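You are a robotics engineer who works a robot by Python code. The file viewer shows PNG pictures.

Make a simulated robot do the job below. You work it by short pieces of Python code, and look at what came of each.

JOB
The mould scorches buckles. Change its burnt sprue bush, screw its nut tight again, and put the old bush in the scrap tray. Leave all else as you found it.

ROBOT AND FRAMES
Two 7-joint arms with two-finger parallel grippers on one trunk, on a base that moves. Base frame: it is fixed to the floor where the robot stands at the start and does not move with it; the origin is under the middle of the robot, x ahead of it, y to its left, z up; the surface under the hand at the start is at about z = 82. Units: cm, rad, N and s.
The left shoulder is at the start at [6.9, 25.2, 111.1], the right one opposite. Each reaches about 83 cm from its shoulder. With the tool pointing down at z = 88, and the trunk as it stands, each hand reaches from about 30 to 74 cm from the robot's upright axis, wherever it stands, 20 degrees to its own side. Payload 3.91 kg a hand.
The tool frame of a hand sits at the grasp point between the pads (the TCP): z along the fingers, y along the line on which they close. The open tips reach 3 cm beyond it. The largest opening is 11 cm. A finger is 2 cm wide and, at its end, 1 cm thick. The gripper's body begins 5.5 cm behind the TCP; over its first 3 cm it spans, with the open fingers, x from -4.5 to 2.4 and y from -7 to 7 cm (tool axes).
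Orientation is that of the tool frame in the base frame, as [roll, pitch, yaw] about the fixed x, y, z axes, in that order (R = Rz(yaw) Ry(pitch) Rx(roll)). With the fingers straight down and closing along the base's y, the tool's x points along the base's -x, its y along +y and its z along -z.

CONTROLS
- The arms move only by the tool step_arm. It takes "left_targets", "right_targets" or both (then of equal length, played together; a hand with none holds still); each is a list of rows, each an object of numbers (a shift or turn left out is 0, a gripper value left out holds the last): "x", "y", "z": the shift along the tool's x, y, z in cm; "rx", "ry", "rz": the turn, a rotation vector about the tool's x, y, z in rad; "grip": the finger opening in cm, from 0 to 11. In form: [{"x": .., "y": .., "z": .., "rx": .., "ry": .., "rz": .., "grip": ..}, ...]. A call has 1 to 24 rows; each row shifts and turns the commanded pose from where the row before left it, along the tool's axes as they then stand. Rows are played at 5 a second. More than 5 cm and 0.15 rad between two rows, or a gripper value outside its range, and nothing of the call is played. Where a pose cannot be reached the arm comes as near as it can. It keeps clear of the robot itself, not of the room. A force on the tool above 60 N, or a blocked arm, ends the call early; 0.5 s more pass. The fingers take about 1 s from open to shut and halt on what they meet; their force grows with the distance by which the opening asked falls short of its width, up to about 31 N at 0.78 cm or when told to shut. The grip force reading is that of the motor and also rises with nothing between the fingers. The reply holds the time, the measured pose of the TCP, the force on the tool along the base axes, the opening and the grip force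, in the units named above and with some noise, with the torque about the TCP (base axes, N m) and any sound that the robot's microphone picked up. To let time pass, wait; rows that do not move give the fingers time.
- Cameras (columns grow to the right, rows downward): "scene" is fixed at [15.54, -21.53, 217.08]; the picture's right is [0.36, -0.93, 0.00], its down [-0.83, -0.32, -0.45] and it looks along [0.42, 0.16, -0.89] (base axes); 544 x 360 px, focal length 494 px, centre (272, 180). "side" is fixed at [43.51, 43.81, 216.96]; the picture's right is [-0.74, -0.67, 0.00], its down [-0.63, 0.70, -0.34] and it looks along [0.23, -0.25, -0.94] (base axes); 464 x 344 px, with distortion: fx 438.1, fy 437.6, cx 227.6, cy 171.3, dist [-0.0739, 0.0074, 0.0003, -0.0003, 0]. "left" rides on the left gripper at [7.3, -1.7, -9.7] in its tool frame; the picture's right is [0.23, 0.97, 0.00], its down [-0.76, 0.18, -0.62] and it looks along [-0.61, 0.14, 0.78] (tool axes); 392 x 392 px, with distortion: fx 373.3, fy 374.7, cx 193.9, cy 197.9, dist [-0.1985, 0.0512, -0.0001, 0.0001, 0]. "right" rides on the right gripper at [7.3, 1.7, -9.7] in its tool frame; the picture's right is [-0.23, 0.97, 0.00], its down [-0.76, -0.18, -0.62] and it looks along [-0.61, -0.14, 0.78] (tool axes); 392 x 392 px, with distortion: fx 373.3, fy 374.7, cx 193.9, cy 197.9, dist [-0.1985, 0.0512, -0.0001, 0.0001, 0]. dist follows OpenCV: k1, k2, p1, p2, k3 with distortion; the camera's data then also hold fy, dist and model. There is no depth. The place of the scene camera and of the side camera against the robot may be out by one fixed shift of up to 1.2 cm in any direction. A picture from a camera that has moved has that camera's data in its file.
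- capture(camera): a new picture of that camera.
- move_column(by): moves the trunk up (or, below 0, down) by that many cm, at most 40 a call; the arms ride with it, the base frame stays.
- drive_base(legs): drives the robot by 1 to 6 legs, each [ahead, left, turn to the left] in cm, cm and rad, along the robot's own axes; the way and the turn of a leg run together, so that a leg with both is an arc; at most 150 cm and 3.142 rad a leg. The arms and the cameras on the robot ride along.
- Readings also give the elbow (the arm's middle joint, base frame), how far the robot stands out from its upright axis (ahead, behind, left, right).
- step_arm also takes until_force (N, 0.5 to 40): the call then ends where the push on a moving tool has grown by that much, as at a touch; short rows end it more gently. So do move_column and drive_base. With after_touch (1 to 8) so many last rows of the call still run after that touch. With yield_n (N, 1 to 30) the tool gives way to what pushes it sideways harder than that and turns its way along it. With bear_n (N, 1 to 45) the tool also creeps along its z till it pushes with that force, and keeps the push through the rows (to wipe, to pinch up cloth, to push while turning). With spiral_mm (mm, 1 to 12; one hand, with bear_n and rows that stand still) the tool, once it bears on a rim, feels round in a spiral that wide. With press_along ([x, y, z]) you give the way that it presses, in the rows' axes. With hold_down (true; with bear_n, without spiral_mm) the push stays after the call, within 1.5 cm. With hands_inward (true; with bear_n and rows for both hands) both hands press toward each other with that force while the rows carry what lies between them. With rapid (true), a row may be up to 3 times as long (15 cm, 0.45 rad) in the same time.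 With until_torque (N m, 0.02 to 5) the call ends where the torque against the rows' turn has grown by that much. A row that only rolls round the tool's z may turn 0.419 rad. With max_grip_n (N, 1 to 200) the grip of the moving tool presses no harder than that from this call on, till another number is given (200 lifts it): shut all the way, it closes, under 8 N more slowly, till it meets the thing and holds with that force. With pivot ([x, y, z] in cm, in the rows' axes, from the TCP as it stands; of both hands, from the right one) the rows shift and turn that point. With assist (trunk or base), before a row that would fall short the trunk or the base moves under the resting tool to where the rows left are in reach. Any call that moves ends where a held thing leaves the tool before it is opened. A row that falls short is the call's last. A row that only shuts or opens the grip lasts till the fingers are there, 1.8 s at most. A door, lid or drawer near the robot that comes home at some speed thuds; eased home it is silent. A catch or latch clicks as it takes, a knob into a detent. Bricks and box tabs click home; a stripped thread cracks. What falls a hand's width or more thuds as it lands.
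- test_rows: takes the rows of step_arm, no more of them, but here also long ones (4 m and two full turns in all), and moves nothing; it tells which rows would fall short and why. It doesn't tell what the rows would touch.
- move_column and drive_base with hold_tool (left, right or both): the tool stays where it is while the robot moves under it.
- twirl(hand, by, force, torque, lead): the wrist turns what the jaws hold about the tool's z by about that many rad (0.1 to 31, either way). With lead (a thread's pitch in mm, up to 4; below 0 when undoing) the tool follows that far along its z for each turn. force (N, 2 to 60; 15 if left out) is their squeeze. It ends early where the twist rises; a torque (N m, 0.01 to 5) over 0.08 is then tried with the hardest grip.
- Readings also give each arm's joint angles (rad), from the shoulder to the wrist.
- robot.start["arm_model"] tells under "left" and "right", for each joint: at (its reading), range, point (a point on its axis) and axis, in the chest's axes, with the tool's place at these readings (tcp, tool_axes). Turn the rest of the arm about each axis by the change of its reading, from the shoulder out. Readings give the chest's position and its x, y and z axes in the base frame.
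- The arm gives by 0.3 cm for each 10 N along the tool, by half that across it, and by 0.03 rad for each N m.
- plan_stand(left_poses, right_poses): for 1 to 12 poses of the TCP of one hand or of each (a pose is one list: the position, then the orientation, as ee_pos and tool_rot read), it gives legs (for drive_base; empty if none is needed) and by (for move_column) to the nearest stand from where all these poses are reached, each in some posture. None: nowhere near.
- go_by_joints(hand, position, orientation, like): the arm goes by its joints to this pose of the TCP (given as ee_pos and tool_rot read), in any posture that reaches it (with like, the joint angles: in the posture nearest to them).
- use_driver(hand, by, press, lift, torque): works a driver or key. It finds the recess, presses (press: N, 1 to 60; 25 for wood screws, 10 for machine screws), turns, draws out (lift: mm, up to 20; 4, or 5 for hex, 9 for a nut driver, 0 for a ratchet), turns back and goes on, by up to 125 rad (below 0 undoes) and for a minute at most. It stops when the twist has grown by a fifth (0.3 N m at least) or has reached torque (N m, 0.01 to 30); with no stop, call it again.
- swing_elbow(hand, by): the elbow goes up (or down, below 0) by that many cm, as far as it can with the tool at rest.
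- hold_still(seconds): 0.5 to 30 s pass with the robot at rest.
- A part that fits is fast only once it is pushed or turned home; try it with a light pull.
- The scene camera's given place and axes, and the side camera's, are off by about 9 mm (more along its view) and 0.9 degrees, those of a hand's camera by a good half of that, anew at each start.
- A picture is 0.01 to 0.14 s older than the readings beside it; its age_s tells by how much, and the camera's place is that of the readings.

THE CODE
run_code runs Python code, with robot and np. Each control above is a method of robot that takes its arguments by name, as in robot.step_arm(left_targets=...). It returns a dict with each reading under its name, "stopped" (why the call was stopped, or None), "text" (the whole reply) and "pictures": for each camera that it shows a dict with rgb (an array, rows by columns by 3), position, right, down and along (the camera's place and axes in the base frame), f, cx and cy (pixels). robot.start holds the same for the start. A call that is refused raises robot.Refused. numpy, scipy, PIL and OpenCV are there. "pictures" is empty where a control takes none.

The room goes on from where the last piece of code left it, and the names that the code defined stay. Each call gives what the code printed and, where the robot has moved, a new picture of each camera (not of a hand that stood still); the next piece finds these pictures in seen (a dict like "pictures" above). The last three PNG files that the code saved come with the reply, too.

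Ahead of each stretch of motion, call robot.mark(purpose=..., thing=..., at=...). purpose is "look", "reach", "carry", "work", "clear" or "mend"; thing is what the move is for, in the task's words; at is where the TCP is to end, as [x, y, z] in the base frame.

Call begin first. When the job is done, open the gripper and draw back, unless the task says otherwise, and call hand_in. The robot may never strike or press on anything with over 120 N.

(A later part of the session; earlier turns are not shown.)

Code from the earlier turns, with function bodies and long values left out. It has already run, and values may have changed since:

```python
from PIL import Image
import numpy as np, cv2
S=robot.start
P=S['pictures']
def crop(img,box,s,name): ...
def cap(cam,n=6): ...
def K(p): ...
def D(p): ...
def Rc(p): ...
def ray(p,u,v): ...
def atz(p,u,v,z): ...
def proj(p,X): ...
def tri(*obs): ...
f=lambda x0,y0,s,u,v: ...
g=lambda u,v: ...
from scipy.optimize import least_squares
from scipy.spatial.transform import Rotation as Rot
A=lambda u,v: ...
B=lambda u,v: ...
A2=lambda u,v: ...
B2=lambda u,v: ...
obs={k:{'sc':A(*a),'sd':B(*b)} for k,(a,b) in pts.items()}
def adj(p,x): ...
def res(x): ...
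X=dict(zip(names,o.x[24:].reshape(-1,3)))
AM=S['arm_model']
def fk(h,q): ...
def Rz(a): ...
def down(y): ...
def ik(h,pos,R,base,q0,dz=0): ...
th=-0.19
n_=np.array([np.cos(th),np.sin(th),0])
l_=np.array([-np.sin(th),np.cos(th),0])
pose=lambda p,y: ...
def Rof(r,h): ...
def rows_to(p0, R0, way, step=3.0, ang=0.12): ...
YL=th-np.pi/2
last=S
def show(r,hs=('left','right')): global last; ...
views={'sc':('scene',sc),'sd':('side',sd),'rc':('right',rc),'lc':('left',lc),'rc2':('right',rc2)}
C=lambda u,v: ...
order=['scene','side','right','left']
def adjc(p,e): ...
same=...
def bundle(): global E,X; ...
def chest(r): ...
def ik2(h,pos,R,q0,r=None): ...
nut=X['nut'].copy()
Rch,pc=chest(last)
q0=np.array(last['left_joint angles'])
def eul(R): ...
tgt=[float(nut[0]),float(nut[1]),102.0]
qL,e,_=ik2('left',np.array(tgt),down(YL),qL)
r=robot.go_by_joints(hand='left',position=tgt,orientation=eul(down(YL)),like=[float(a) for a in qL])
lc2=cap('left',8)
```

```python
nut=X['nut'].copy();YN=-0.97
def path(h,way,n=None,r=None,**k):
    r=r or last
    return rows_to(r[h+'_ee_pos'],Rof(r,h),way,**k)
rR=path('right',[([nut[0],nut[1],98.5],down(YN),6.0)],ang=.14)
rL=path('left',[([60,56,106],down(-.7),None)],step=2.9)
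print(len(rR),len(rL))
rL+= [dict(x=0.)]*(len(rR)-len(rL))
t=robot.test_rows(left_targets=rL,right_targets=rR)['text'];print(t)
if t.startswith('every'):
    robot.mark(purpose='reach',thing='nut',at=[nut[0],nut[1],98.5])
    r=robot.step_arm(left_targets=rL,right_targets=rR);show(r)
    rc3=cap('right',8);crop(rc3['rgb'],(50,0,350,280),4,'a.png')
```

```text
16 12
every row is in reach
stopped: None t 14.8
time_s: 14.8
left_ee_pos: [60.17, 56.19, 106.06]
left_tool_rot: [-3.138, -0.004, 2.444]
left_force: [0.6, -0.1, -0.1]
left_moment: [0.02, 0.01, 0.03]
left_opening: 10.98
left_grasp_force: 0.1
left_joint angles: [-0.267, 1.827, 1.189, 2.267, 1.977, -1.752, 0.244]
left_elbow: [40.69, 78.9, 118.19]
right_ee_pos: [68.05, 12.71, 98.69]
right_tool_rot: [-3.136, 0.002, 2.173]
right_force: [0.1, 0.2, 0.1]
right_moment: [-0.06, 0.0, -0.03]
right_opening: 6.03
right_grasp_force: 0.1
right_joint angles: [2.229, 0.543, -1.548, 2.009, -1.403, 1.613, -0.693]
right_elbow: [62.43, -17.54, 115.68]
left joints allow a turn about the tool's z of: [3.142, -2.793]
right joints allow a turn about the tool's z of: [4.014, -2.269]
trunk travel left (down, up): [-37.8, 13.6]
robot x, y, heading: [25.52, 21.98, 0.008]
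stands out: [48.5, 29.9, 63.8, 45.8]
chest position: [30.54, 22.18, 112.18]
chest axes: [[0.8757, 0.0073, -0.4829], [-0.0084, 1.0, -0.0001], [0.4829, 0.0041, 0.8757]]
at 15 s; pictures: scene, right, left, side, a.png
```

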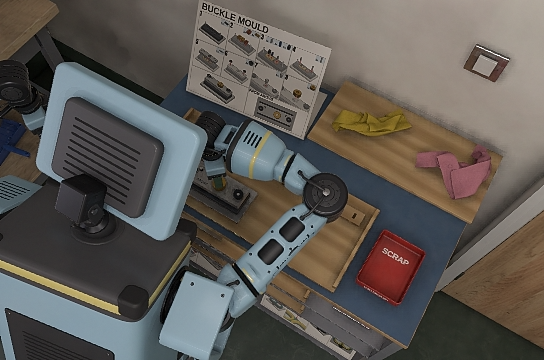

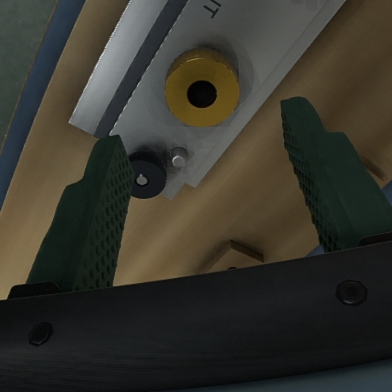

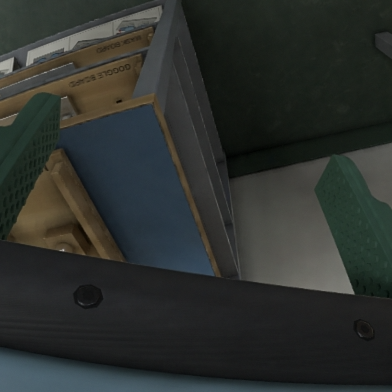

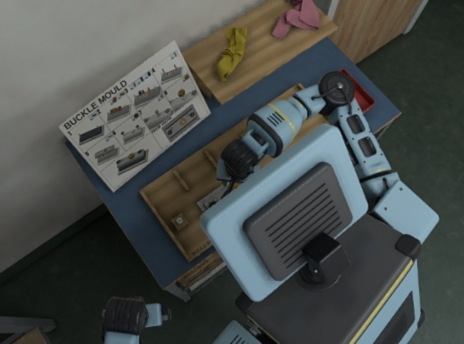

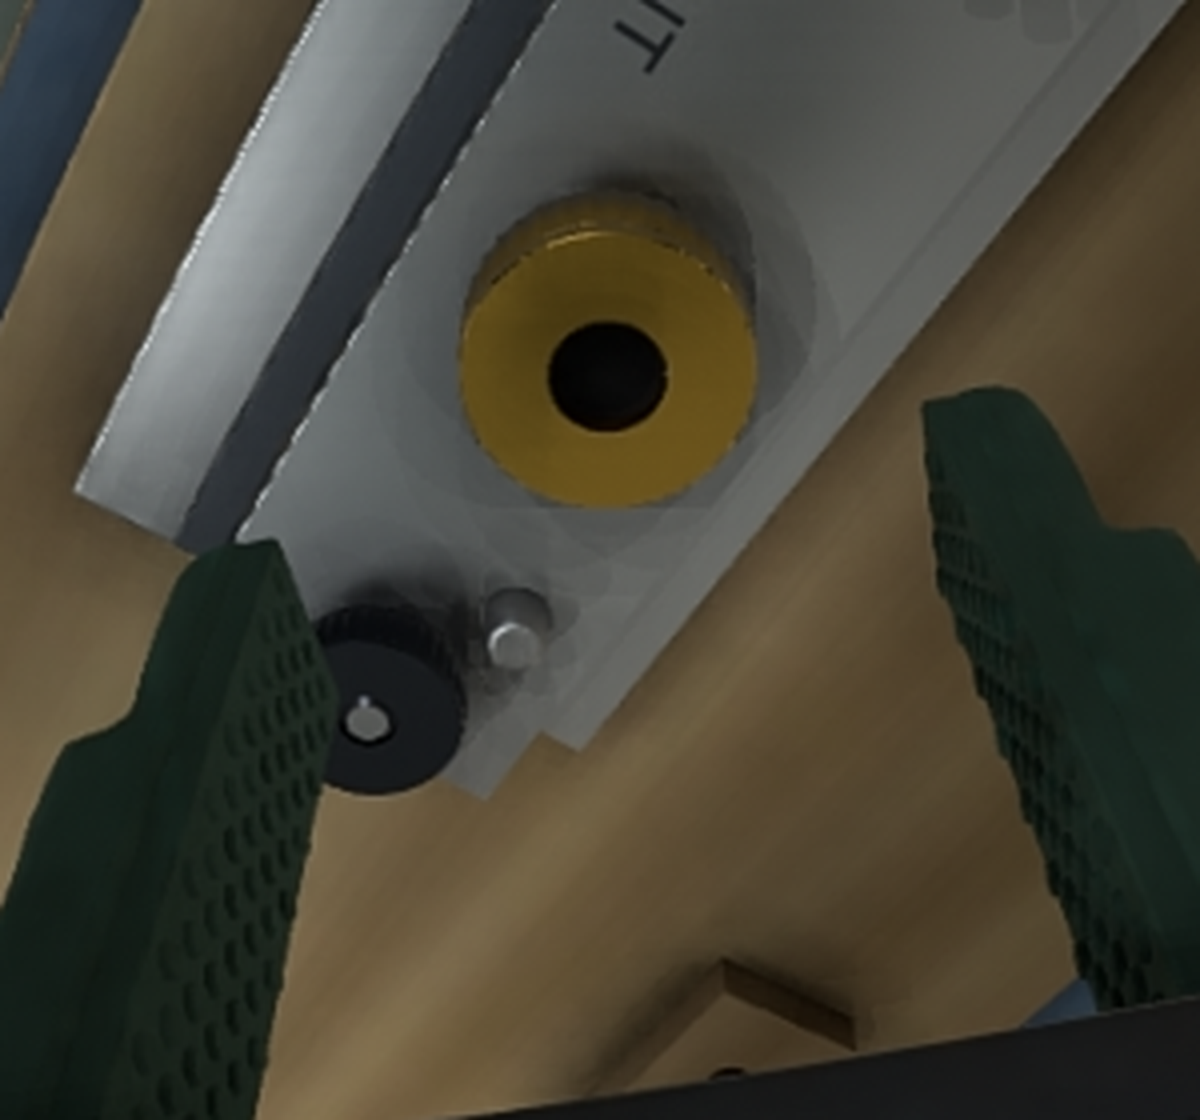

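```python
views['rc3']=('right',rc3);F3=lambda u,v:f(50,0,4,u,v)
for k,uv in{'nut':(608,377),'knobR':(367,720),'baseFR':(76,489),'baseBR':(579,751),'plateBR':(487,799)}.items():obs[k]['rc3']=F3(*uv)
# right camera in the tool frame
Rt=Rof(last,'right');pt=np.array(last['right_ee_pos'])
def tool_cam(p,r,h='right'):
    Rt=Rof(r,h);pt=np.array(r[h+'_ee_pos']);q=dict(p);q['position']=Rt.T@(p['position']-pt)
    for k in('right','down','along'):q[k]=Rt.T@p[k]
    return q
tc=tool_cam(rc3,last);print({k:np.round(tc[k],3) for k in('position','right','down','along')})
tc0=tool_cam(P['right'],S);print({k:np.round(tc0[k],3) for k in('position','right','down','along')})
tips=[(6.03,1,-1,F3(277,540)),(6.03,-1,-1,F3(337,690)),(6.03,1,1,F3(922,404)),(11.03,1,-1,g(186,446)),(11.03,-1,-1,g(240,555)),(11.03,1,1,g(1038,268)),(11.03,-1,1,g(1040,410))]
def bundle(verbose=True):
    global X,E,TIP
    names=list(obs);vs=[k for k in views if views[k][0] in('left','right')]
    def res(x):
        r=[];e=dict(zip(order,x[:24].reshape(4,6)));w,zt,oo=x[24:27]
        for c in order:
            fx=c in('scene','side');r+=list(e[c][:3]/(.8 if fx else .3))+list(e[c][3:]/(.009 if fx else .005))
        cs={k:adjc(p,e[c]) for k,(c,p) in views.items()}
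        dv=x[27:27+6*len(vs)].reshape(-1,6)
        for k,d in zip(vs,dv):cs[k]=adjc(cs[k],d);r+=list(d[:3]/(.15 if k in('rc','lc') else .04))+list(d[3:]/.0012)
        XX=dict(zip(names,x[27+6*len(vs):].reshape(-1,3)))
        for k in names:
            for c,uv in obs[k].items(): r+=list((proj(cs[c],XX[k])[0]-uv)/(.4 if c in('sc','sd') else .5))
        for a,b in same:r.append((XX[a][2]-XX[b][2])/.03)
        q=adjc(tc,e['right'])
        for op,sx,sy,uv in tips:r+=list((proj(q,[sx*w,sy*(op/2+oo),zt])[0]-uv)/1.2)
        r+=[(w-1)/.3,(zt-3)/.15,oo/.08]
        return np.array(r)
    x0=np.r_[np.zeros(24),1,3,0,np.zeros(6*len(vs)),np.array([tri(*[(views[c][1],*uv) for c,uv in obs[k].items()])[0] for k in names]).ravel()]
    o=least_squares(res,x0,loss='soft_l1');E=dict(zip(order,o.x[:24].reshape(4,6)));X=dict(zip(names,o.x[27+6*len(vs):].reshape(-1,3)));TIP=o.x[24:27]
    print('cost',o.cost,'tip',TIP.round(2));print(o.x[:24].reshape(4,6).round(3));print(vs,o.x[27:27+6*len(vs)].reshape(-1,6).round(3))
    q=adjc(tc,E['right']);print([(proj(q,[sx*TIP[0],sy*(op/2+TIP[2]),TIP[1]])[0]-uv).round(1).tolist() for op,sx,sy,uv in tips])
    for k in X:
        if verbose or k in('nut','plateFR','plateBR','newbush','baseFR','boardFL'):print(k,X[k].round(2))
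bundle(False)
q=adjc(rc3,E['right']);print('nut from this view',atz(q,*F3(608,377),X['nut'][2]).round(2),'dia',np.linalg.norm(atz(q,*F3(460,362),X['nut'][2])-atz(q,*F3(758,362),X['nut'][2])))
```

```text
{'position': array([ 7.431,  1.731, -9.485]), 'right': array([-0.227,  0.974, -0.002]), 'down': array([-0.761, -0.178, -0.623]), 'along': array([-0.607, -0.14 ,  0.782])}
{'position': array([ 7.211,  1.781, -9.671]), 'right': array([-0.226,  0.974, -0.001]), 'down': array([-0.761, -0.177, -0.623]), 'along': array([-0.607, -0.14 ,  0.782])}
cost 26.458698433493414 tip [0.95 3.06 0.09]
[[ 6.530e-01  2.680e-01  2.284e+00 -7.000e-03  9.000e-03  2.000e-03]
 [-3.500e-02 -5.800e-02  7.900e-02  1.000e-03  1.000e-03  2.000e-03]
 [-3.670e-01  3.990e-01  1.760e-01 -2.000e-03  1.000e-03  0.000e+00]
 [-2.900e-01  2.080e-01 -7.410e-01 -5.000e-03  6.000e-03  1.000e-03]]
['rc', 'lc', 'rc2', 'lc2', 'rc3'] [[-0.011 -0.028 -0.123  0.    -0.     0.001]
 [ 0.008 -0.087  0.015  0.     0.     0.   ]
 [ 0.    -0.016  0.01   0.    -0.     0.   ]
 [-0.004  0.009 -0.006 -0.     0.     0.   ]
 [ 0.018  0.009 -0.006 -0.     0.    -0.   ]]
[[-0.0, 0.1], [0.4, 1.6], [-0.5, 0.3], [-0.3, -0.0], [0.1, 0.4], [0.1, -0.0], [-0.4, -3.2]]
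nut [68.14 12.59 90.93]
newbush [75.26 30.85 86.56]
boardFL [65.06 37.75 83.55]
baseFR [61.07  4.64 84.51]
plateFR [63.88  5.39 89.13]
plateBR [69.39  4.31 89.12]
nut from this view [68.12 12.58 90.93] dia 3.6611049699780502
at 15 s; pictures: none, as the robot has not moved
```

```python
for i in range(4):
    r=robot.capture(camera='right');p=r['pictures']['right']
    print({k:r[k] for k in r if k in('time_s','right_ee_pos','right_tool_rot','right_force','chest position')},p['position'], tool_cam(p,r)['position'].round(2) if 'right_ee_pos' in r else None)
print(r['text']);print(rc3['position'],seen['right']['position'])
```

```text
{} [ 65.3   19.86 108.15] None
{} [ 65.3   19.86 108.15] None
{} [ 65.3   19.86 108.15] None
{} [ 65.3   19.86 108.15] None
taken
[ 65.3   19.86 108.15] [ 65.3   19.86 108.15]
at 15 s; pictures: none, as the robot has not moved
```

```python
tc['position']=np.array([7.3,1.7,-9.7])
for k in('right','down','along'):tc[k]=(tc[k]+tc0[k])/2
def tcp_of(p):
    R=Rc(p).T@np.linalg.inv(Rc(tc).T);U,_,Vt=np.linalg.svd(R);R=U@Vt
    return np.array(p['position'])-R@tc['position'],R
bundle(False)
pt,Rt=tcp_of(rc3);print(pt.round(2),np.round(eul(Rt),4))
q=adjc(rc3,E['right']);nut=atz(q,*F3(608,377),X['nut'][2]);print(nut.round(2),'in tool',(Rt.T@(nut-pt)).round(2))
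print('dia',np.linalg.norm(atz(q,*F3(460,362),nut[2])-atz(q,*F3(758,362),nut[2])))
```

```text
cost 25.58311933969319 tip [0.94 2.99 0.07]
[[ 5.980e-01  2.990e-01  2.083e+00 -7.000e-03  1.000e-02  2.000e-03]
 [-6.600e-02  4.400e-02 -2.700e-02  1.000e-03  1.000e-03  2.000e-03]
 [-3.610e-01  1.900e-01  2.900e-01 -2.000e-03  1.000e-03  1.000e-03]
 [-2.760e-01 -1.500e-02 -8.080e-01 -4.000e-03  7.000e-03  0.000e+00]]
['rc', 'lc', 'rc2', 'lc2', 'rc3'] [[-0.056 -0.039 -0.099  0.    -0.     0.001]
 [ 0.049 -0.078  0.015  0.     0.    -0.   ]
 [ 0.003 -0.009  0.012  0.     0.     0.   ]
 [-0.007  0.005 -0.006 -0.     0.     0.   ]
 [ 0.018  0.017 -0.002 -0.     0.    -0.   ]]
[[0.1, -0.1], [0.5, 1.4], [-0.7, 0.3], [-0.5, -0.1], [-0.1, 0.2], [0.2, -0.1], [-0.3, -3.4]]
nut [68.14 12.62 90.62]
newbush [75.27 30.92 86.24]
boardFL [65.04 37.82 83.23]
baseFR [61.03  4.64 84.19]
plateFR [63.85  5.39 88.82]
plateBR [69.39  4.3  88.81]
[68.   12.83 98.47] [-3.1363e+00  2.0000e-03  2.1724e+00]
[68.11 12.63 90.62] in tool [-0.22  0.01  7.85]
dia 3.6802760817303137
at 15 s; pictures: none, as the robot has not moved
```

```python
def here():
    p=robot.capture(camera='right')['pictures']['right'];return tcp_of(p)
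def go(way,**k):
    p,R=here();kk={a:k.pop(a) for a in('step','ang') if a in k}
    return robot.step_arm(right_targets=rows_to(p,R,way,**kk),**k)
def brief(r):
    global last
    last=r
    p,R=here()
    print('stopped:',r['stopped'],'| t',r['time_s'],'tcp',p.round(2),np.round(eul(R),3),'read',r['right_ee_pos'],'F',r['right_force'],'M',r['right_moment'],'open',r['right_opening'],'grip',r['right_grasp_force'],'q',r['right_joint angles'])
    for l in r['text'].split('\n'):
        if not l.startswith(('time_s','left','right_','trunk','robot x','stands','chest')):print('  >',l)
G0=np.array([nut[0],nut[1],92.2])
robot.mark(purpose='reach',thing='nut',at=G0.tolist())
r=go([(G0+[0,0,3],down(YN),5.2,1.7),(G0,down(YN),5.0,1.0)],until_force=8);brief(r)
rc4=cap('right',8);crop(rc4['rgb'],(50,20,350,300),4,'a.png')
```

```text
stopped: None | t 17.7 tcp [68.17 12.4  91.96] [ 3.139e+00 -3.000e-03  2.174e+00] read [68.21, 12.47, 92.14] F [0.6, -1.0, 0.0] M [0.02, 0.0, -0.02] open 5.0 grip 0.1 q [2.122, 0.559, -1.634, 2.032, -1.55, 1.515, -0.695]
  > right joints allow a turn about the tool's z of: [3.665, -2.269]
at 18 s; pictures: scene, right, side, a.png
```

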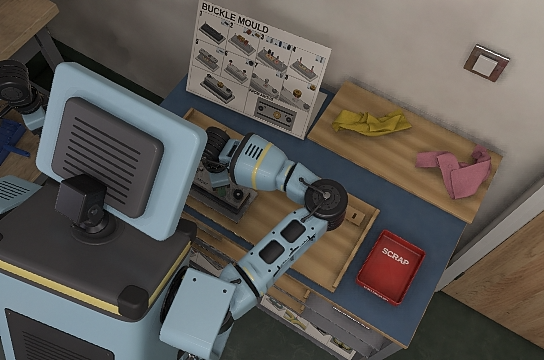

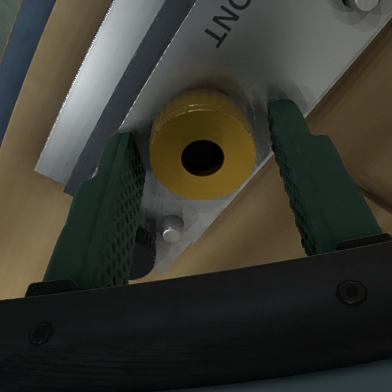

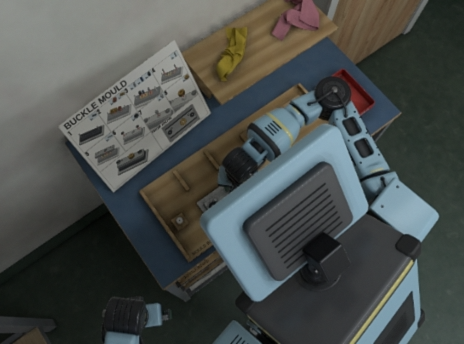

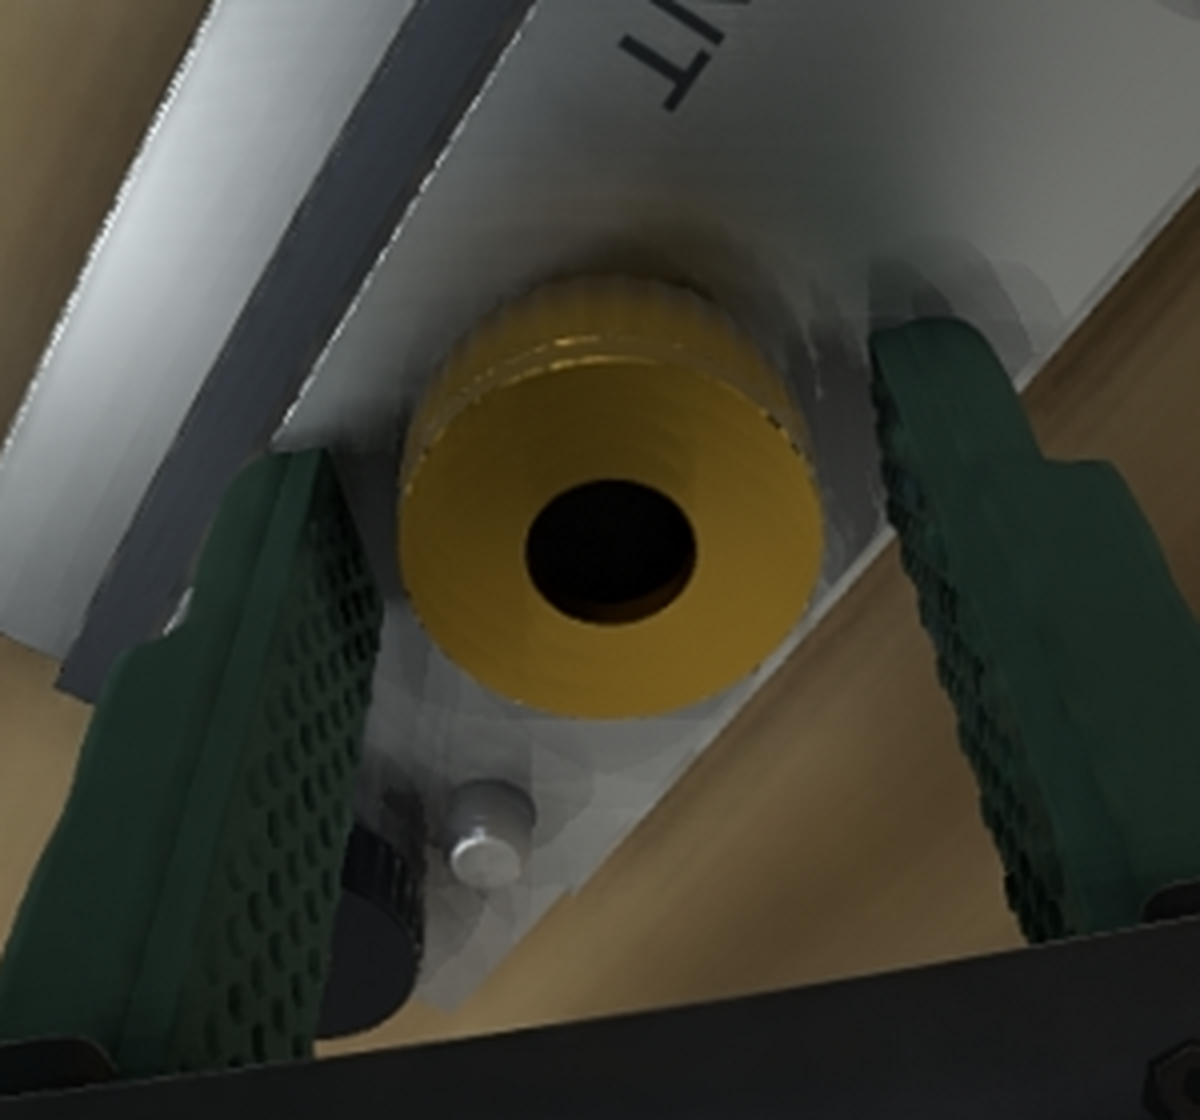

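```python
from scipy.ndimage import map_coordinates
def tcam(p):
    q=adjc(tc,E['right']);q['rgb']=p['rgb'];return q
def circ(c,rad,n=None,a=None):
    a=np.linspace(0,2*np.pi,72,endpoint=False) if a is None else a
    return np.array(c)+rad*np.c_[np.cos(a),np.sin(a),0*a]
def edges(q,c,rad,a,chan,w=5,sign=0):
    im=chan(q['rgb'].astype(float));uv=proj(q,circ(c,rad,a=a));uo=proj(q,circ(c,rad*1.02,a=a));n=uo-uv;n/=np.linalg.norm(n,axis=1)[:,None]
    s=np.arange(-w,w+.01,.1);out=[]
    for u,d in zip(uv,n):
        pr=map_coordinates(im,[u[1]+s*d[1],u[0]+s*d[0]],order=3);gr=np.gradient(pr);gr=np.abs(gr) if sign==0 else sign*gr
        out.append(u+s[np.argmax(gr)]*d)
    return np.array(out)
def fitc(q,uv,c0,rad=None,z=None):
    rs=[ray(q,*u) for u in uv]
    def rr(x):
        zz=z if z is not None else x[2];r_=rad if rad is not None else x[2]
        return [np.linalg.norm((o+d*(zz-o[2])/d[2])[:2]-x[:2])-r_ for o,d in rs]
    o=least_squares(rr,[c0[0],c0[1],c0[2] if z is None else 1.],loss='soft_l1',f_scale=.02)
    return o.x.round(3),float(np.std(o.fun).round(3))
yel=lambda im:im[...,0]-im[...,2]
def nutfit(p,c0,rad=None,z=None):
    q=tcam(p);a=np.linspace(0,2*np.pi,48,endpoint=False)
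    uv=edges(q,c0,.715,a,lambda im:im[...,0],w=7,sign=1);h=fitc(q,uv,c0,z=c0[2])
    a=np.linspace(1.4,2*np.pi-1.4,40);uo=edges(q,[h[0][0],h[0][1],c0[2]],1.82,a,yel,w=5,sign=-1)
    print('hole',h,'outer',fitc(q,uo,c0,z=c0[2]),'outer r fixed',fitc(q,uo,c0,rad=rad or 1.82),'hole r fixed',fitc(q,uv,c0,rad=.715))
nutfit(rc3,[-.22,0,7.85])
c=atz(tcam(rc4),*f(50,20,4,611,552),1.45);print(c)
nutfit(rc4,c)
```

```text
hole (array([-0.225,  0.005,  0.74 ]), 0.006) outer (array([-0.196,  0.015,  1.848]), 0.007) outer r fixed (array([-0.087,  0.034,  7.587]), 0.007) hole r fixed (array([0.018, 0.047, 7.268]), 0.006)
[ 0.13511635 -0.0090296   1.45      ]
hole (array([ 0.108, -0.015,  0.752]), 0.004) outer (array([ 0.126, -0.013,  1.859]), 0.006) outer r fixed (array([0.271, 0.014, 1.219]), 0.006) hole r fixed (array([0.451, 0.049, 0.904]), 0.004)
at 18 s; pictures: none, as the robot has not moved
```

```python
robot.mark(purpose='work',thing='nut',at=G0.tolist())
r=robot.step_arm(right_targets=[dict(x=.12,z=-.1,grip=4.4)]);brief(r)
p5=cap('right',4);nutfit(p5,[0,0,1.5],rad=1.85)
r=robot.twirl(hand='right',by=-6.3,force=25,torque=1.0,lead=-2);brief(r)
rc5=cap('right',8);crop(rc5['rgb'],(50,20,350,300),4,'a.png');nutfit(rc5,[0,0,1.5],rad=1.85)
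```

```text
stopped: None | t 18.4 tcp [68.16 12.67 92.21] [ 3.139 -0.004  2.174] read [68.17, 12.62, 92.22] F [0.1, 0.4, 0.1] M [0.03, -0.02, -0.01] open 4.45 grip 0.1 q [2.126, 0.555, -1.632, 2.032, -1.546, 1.517, -0.691]
  > right joints allow a turn about the tool's z of: [3.665, -2.269]
hole (array([-0.007, -0.022,  0.747]), 0.004) outer (array([ 0.009, -0.021,  1.843]), 0.006) outer r fixed (array([-0.018, -0.026,  1.543]), 0.006) hole r fixed (array([0.298, 0.034, 1.021]), 0.004)
stopped: None | t 51.7 tcp [68.07 12.6  92.35] [ 3.134e+00 -2.000e-03  2.188e+00] read [68.06, 12.49, 92.25] F [0.2, 0.1, 0.4] M [0.02, 0.01, 0.02] open 5.58 grip 0.0 q [1.906, 0.545, -1.379, 2.039, -1.66, 1.721, -0.709]
  > fingers rolled: -6.301
  > strokes: 4
hole (array([-0.041,  0.013,  0.744]), 0.005) outer (array([-0.018,  0.008,  1.842]), 0.007) outer r fixed (array([-0.05 ,  0.002,  1.55 ]), 0.007) hole r fixed (array([0.234, 0.062, 1.07 ]), 0.004)
at 52 s; pictures: scene, right, side, a.png
```

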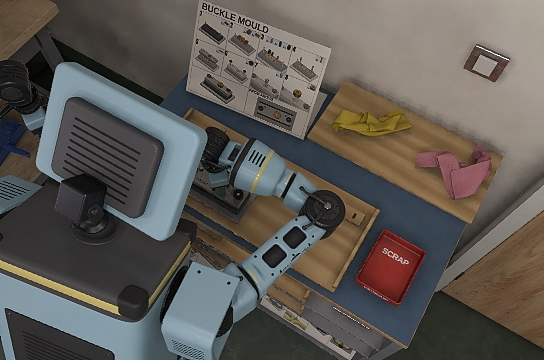

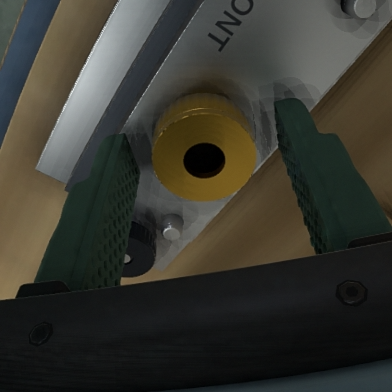

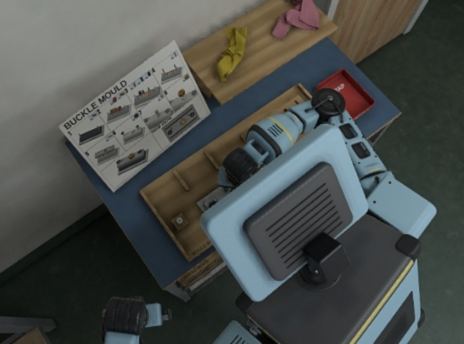

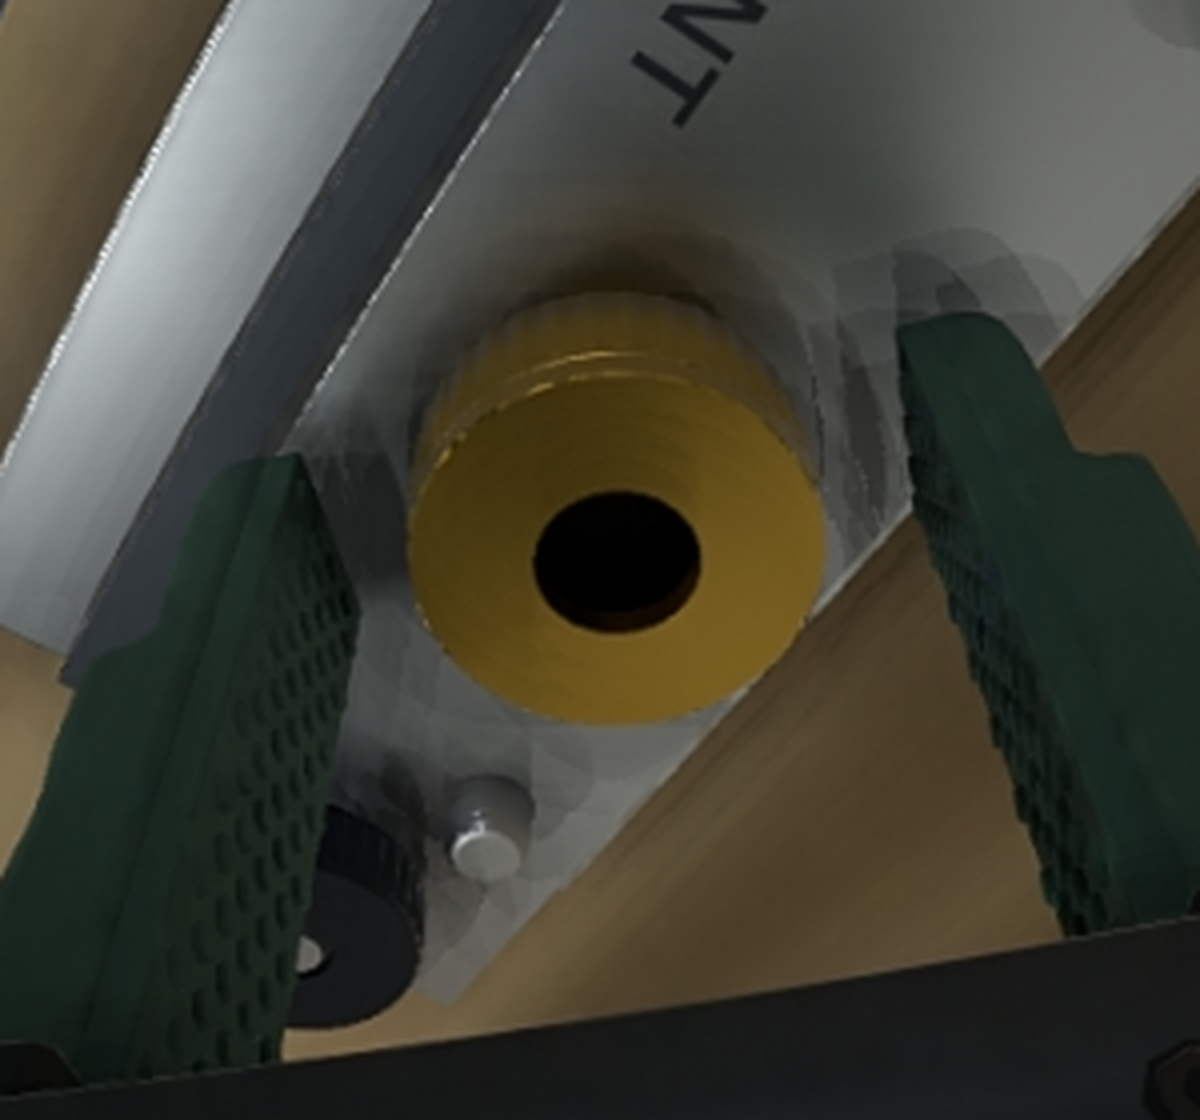

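```python
r=robot.twirl(hand='right',by=-25,force=20,torque=1.0,lead=-2);brief(r)
rc6=cap('right',8);crop(rc6['rgb'],(50,20,350,300),4,'a.png');nutfit(rc6,[0,0,1.5],rad=1.85)
```

```text
stopped: it has come off its thread and is still held | t 110.0 tcp [68.13 12.63 93.16] [ 3.129  0.013 -2.177] read [68.17, 12.61, 93.24] F [0.5, -0.1, -1.6] M [0.02, -0.02, -0.03] open 3.68 grip 18.2 q [1.904, 0.546, -1.347, 2.035, -1.637, 1.738, -2.634]
  > fingers rolled: -14.486
  > strokes: 6
  > stopped: it has come off its thread and is still held
hole (array([-0.018,  0.02 ,  0.743]), 0.006) outer (array([0.018, 0.015, 1.846]), 0.009) outer r fixed (array([0.003, 0.012, 1.525]), 0.009) hole r fixed (array([0.245, 0.067, 1.088]), 0.005)
at 110 s; pictures: scene, right, side, a.png
```

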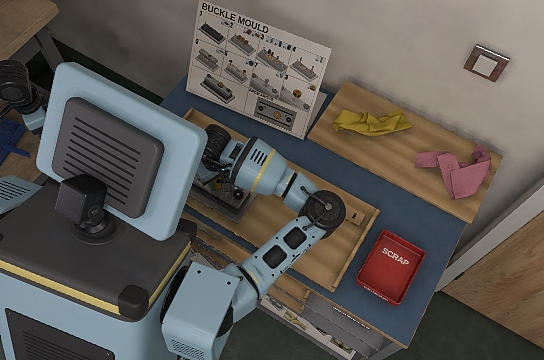

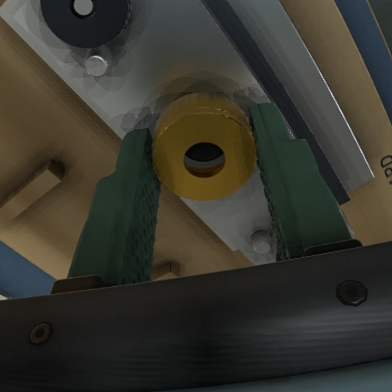

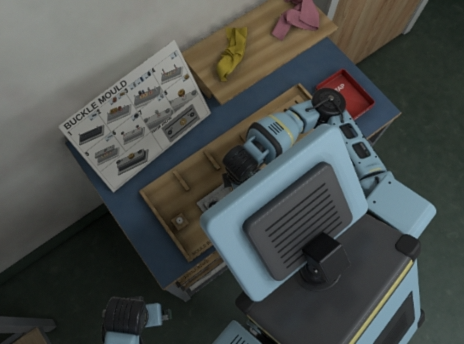

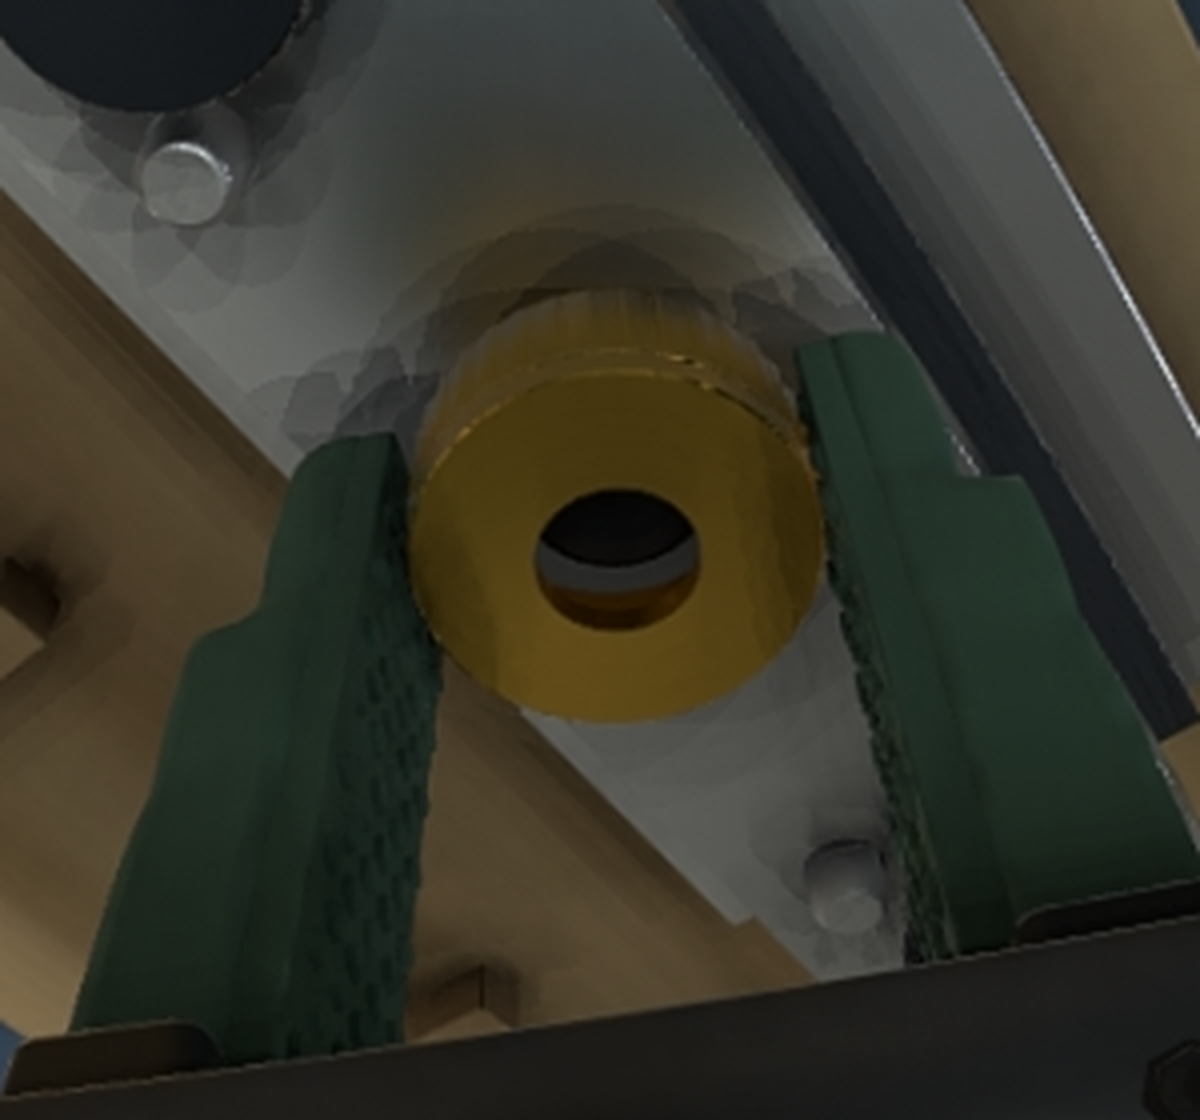

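```python
p,R=here();PARK=66*n_+7*l_;YP=th
AX=np.array([68.12,12.63])
way=[(p+[0,0,1.6],R,None,1.0),(p+[0,0,4.0],R,None,2.4),([*(PARK[:2]+2.5*l_[:2]),96.5],down(YP+.1),None,2.6),([*PARK[:2],93],down(YP),None,2.6),([*PARK[:2],88],down(YP),None,2.0)]
rows=rows_to(p,R,way,ang=.14);t=robot.test_rows(right_targets=rows)['text'];print(len(rows),t)
if t.startswith('every'):
    robot.mark(purpose='carry',thing='nut',at=[PARK[0],PARK[1],86.5])
    r=robot.step_arm(right_targets=rows);brief(r)
    if r['stopped'] is None:
        r=robot.step_arm(right_targets=[dict(z=.25)]*10,until_force=3);brief(r)
rc7=cap('right',8);crop(rc7['rgb'],(50,20,350,300),4,'a.png');nutfit(rc7,[0,0,1.5],rad=1.85)
```

```text
16 every row is in reach
stopped: None | t 113.5 tcp [66.05 -5.52 87.73] [-3.139 -0.005  2.956] read [66.12, -5.64, 87.74] F [-0.3, 0.1, -0.6] M [-0.02, 0.01, -0.02] open 3.64 grip 30.5 q [1.806, 1.119, -1.419, 2.217, -1.714, 1.573, -1.861]
  > right joints allow a turn about the tool's z of: [4.887, -1.047]
stopped: stopped in row 8 (right hand): the force on the tool changed by as much as was asked; the commanded pose now lies on the row's line, as far along as the tool got | t 115.6 tcp [66.17 -5.69 86.42] [-3.141 -0.     2.956] read [66.26, -5.62, 86.55] F [0.6, 0.1, 0.4] M [-0.01, 0.0, 0.02] open 3.64 grip 30.3 q [1.778, 1.117, -1.431, 2.206, -1.747, 1.546, -1.866]
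  > right joints allow a turn about the tool's z of: [4.887, -1.047]
  > stopped in row 8 (right hand): the force on the tool changed by as much as was asked; the commanded pose now lies on the row's line, as far along as the tool got
hole (array([0.112, 0.039, 0.654]), 0.04) outer (array([0.011, 0.012, 1.845]), 0.011) outer r fixed (array([-0.006,  0.009,  1.527]), 0.011) hole r fixed (array([-0.509, -0.071,  2.492]), 0.044)
at 116 s; pictures: scene, right, side, a.png
```

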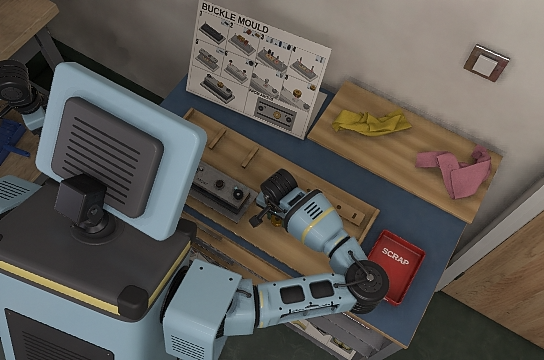

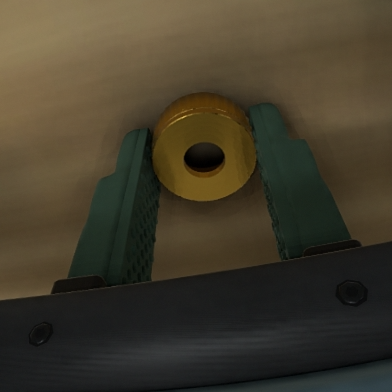

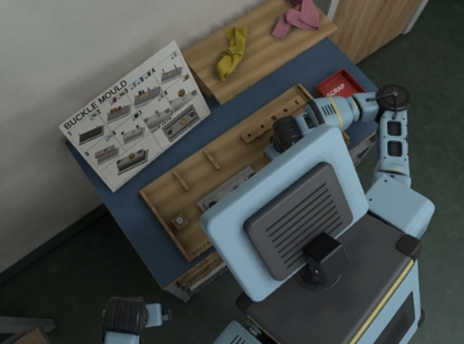

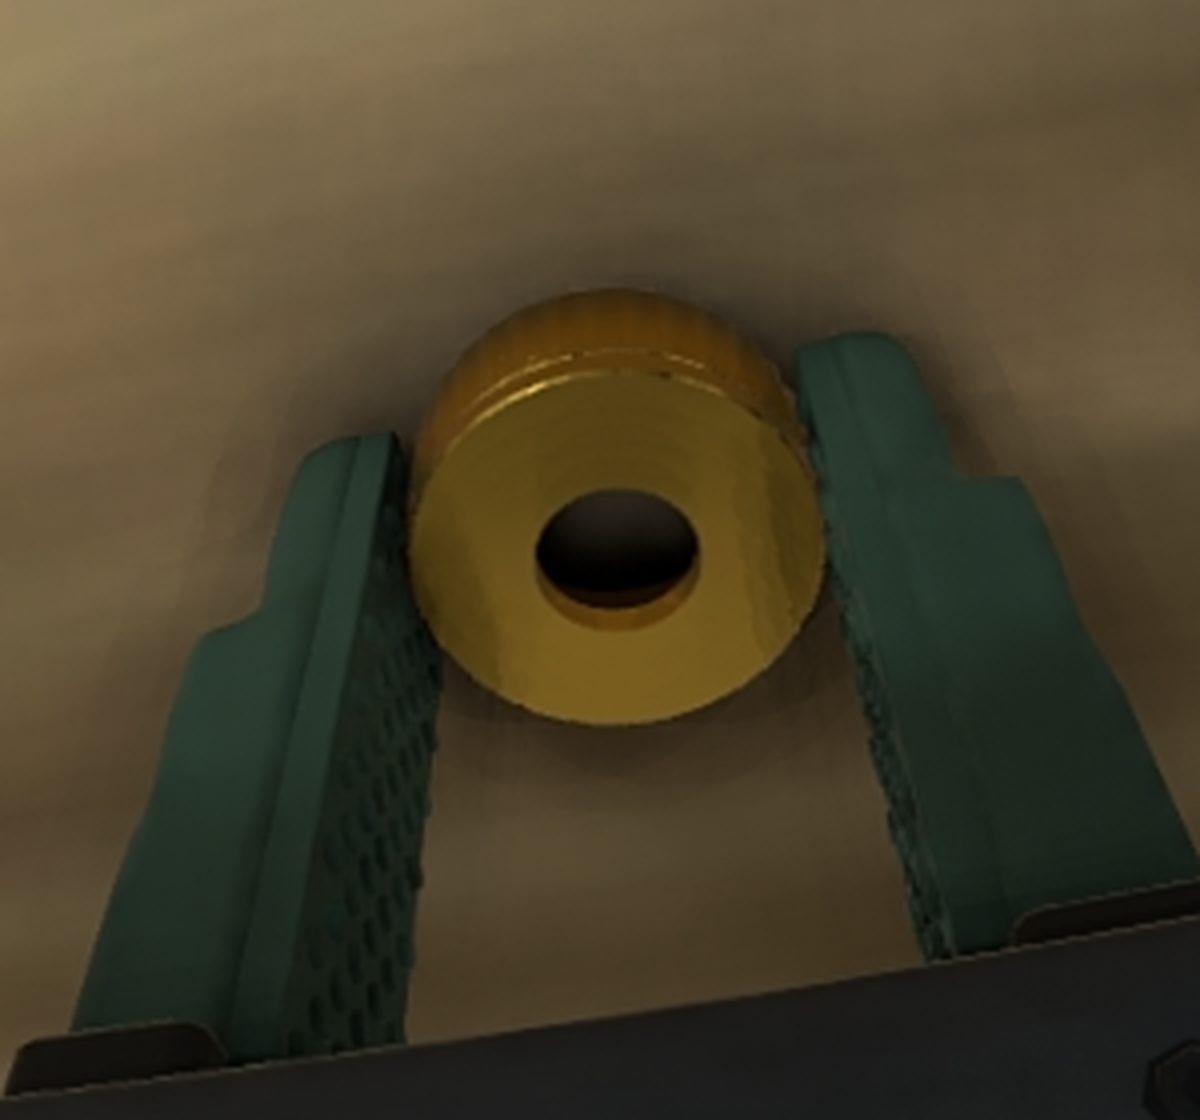

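```python
p,R=here();NUTP=(p+np.array(last['right_ee_pos']))/2
robot.mark(purpose='clear',thing='nut',at=(p+[0,0,4]).tolist())
r=robot.step_arm(right_targets=[dict(grip=5.2)]);print(r['stopped'],r['right_opening'])
robot.mark(purpose='reach',thing='old sprue bush',at=[AX[0],AX[1],96.0])
way=[(p+[0,0,3.5],R,5.2,1.8),(p+[0,0,8.5]+1.5*l_,R,5.0,2.7),([*(p[:2]+6*l_[:2]),97.5],down(YP),4.6,2.7),([*(AX-3*l_[:2]),97.5],down(YP),4.2,2.7),([*AX,96.0],down(YP),4.2,1.8)]
r=robot.step_arm(right_targets=rows_to(p,R,way));brief(r)
rc8=cap('right',8);crop(rc8['rgb'],(50,0,350,280),4,'a.png')
```

```text
None 5.25
stopped: None | t 119.0 tcp [67.97 12.72 96.2 ] [-3.141  0.     2.949] read [68.04, 12.62, 96.17] F [-0.9, -0.5, -0.6] M [0.01, 0.0, -0.01] open 4.22 grip 0.0 q [2.004, 0.536, -1.377, 2.026, -1.555, 1.738, -1.454]
  > right joints allow a turn about the tool's z of: [4.363, -1.396]
at 119 s; pictures: scene, right, side, a.png
```

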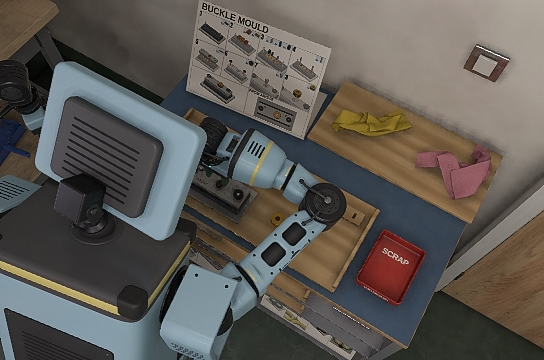

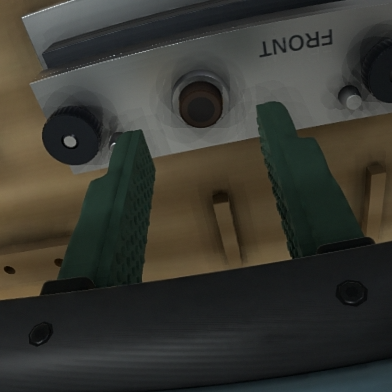

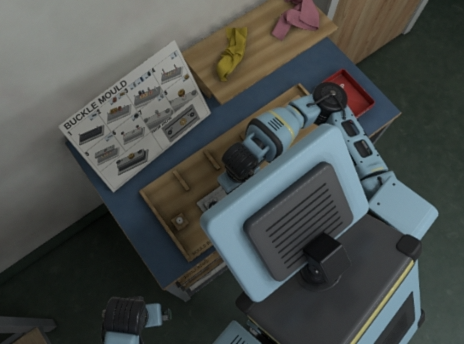

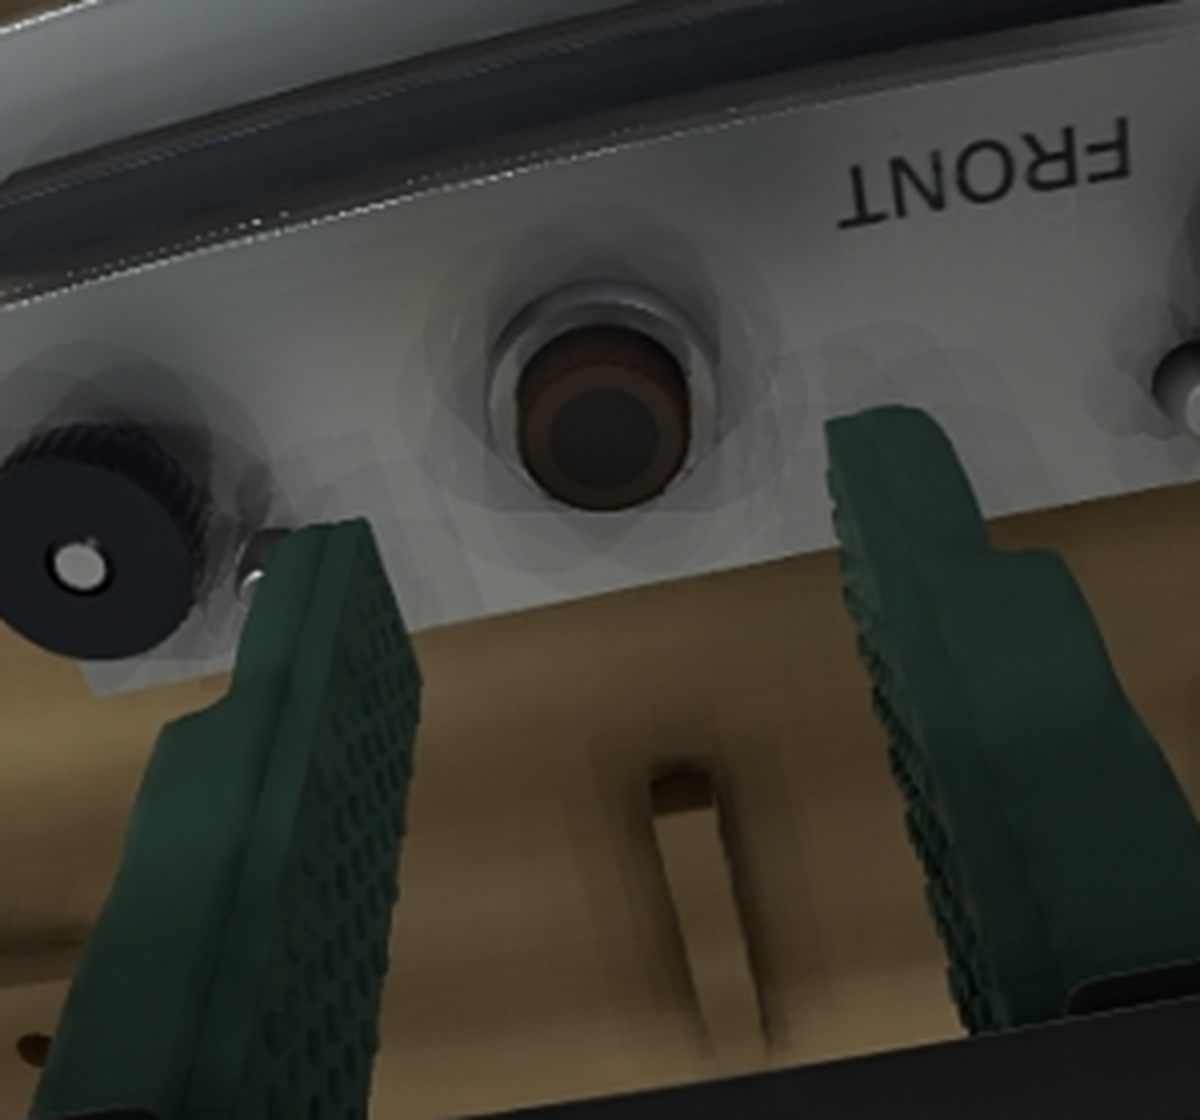

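```python
def overlay(q,curves,box,s,name,gain=1.5):
    im=np.clip(255*(q['rgb']/255.*gain)**.8,0,255).astype(np.uint8)
    im=np.array(Image.fromarray(im).crop(box).resize(((box[2]-box[0])*s,(box[3]-box[1])*s),Image.BICUBIC))
    for cv_,col in curves:
        for u in proj(q,cv_):cv2.circle(im,(int(round((u[0]+.5-box[0])*s-.5)),int(round((u[1]+.5-box[1])*s-.5))),1,col,-1)
    Image.fromarray(im).save(name)
q8=adjc(rc8,E['right'])
for z in(90.0,90.2,90.4):print(z,atz(q8,*F3(604,438),z).round(2),np.linalg.norm(atz(q8,*F3(518,430),z)-atz(q8,*F3(691,430),z)).round(2))
overlay(q8,[(circ([*AX,90.3],.98),(0,255,0)),(circ([*AX,89.3],.98),(0,255,255)),(circ([*AX,89.3],1.35),(255,0,0)),(circ([*AX,88.8],1.35),(255,255,0))],(160,55,245,140),12,'a.png')
overlay(q8,[],(160,55,245,140),12,'b.png')
```

```text
90.0 [68.2 12.6 90. ] 1.98
90.2 [68.12 12.63 90.2 ] 1.96
90.4 [68.03 12.66 90.4 ] 1.93
at 119 s; pictures: a.png, b.png
```

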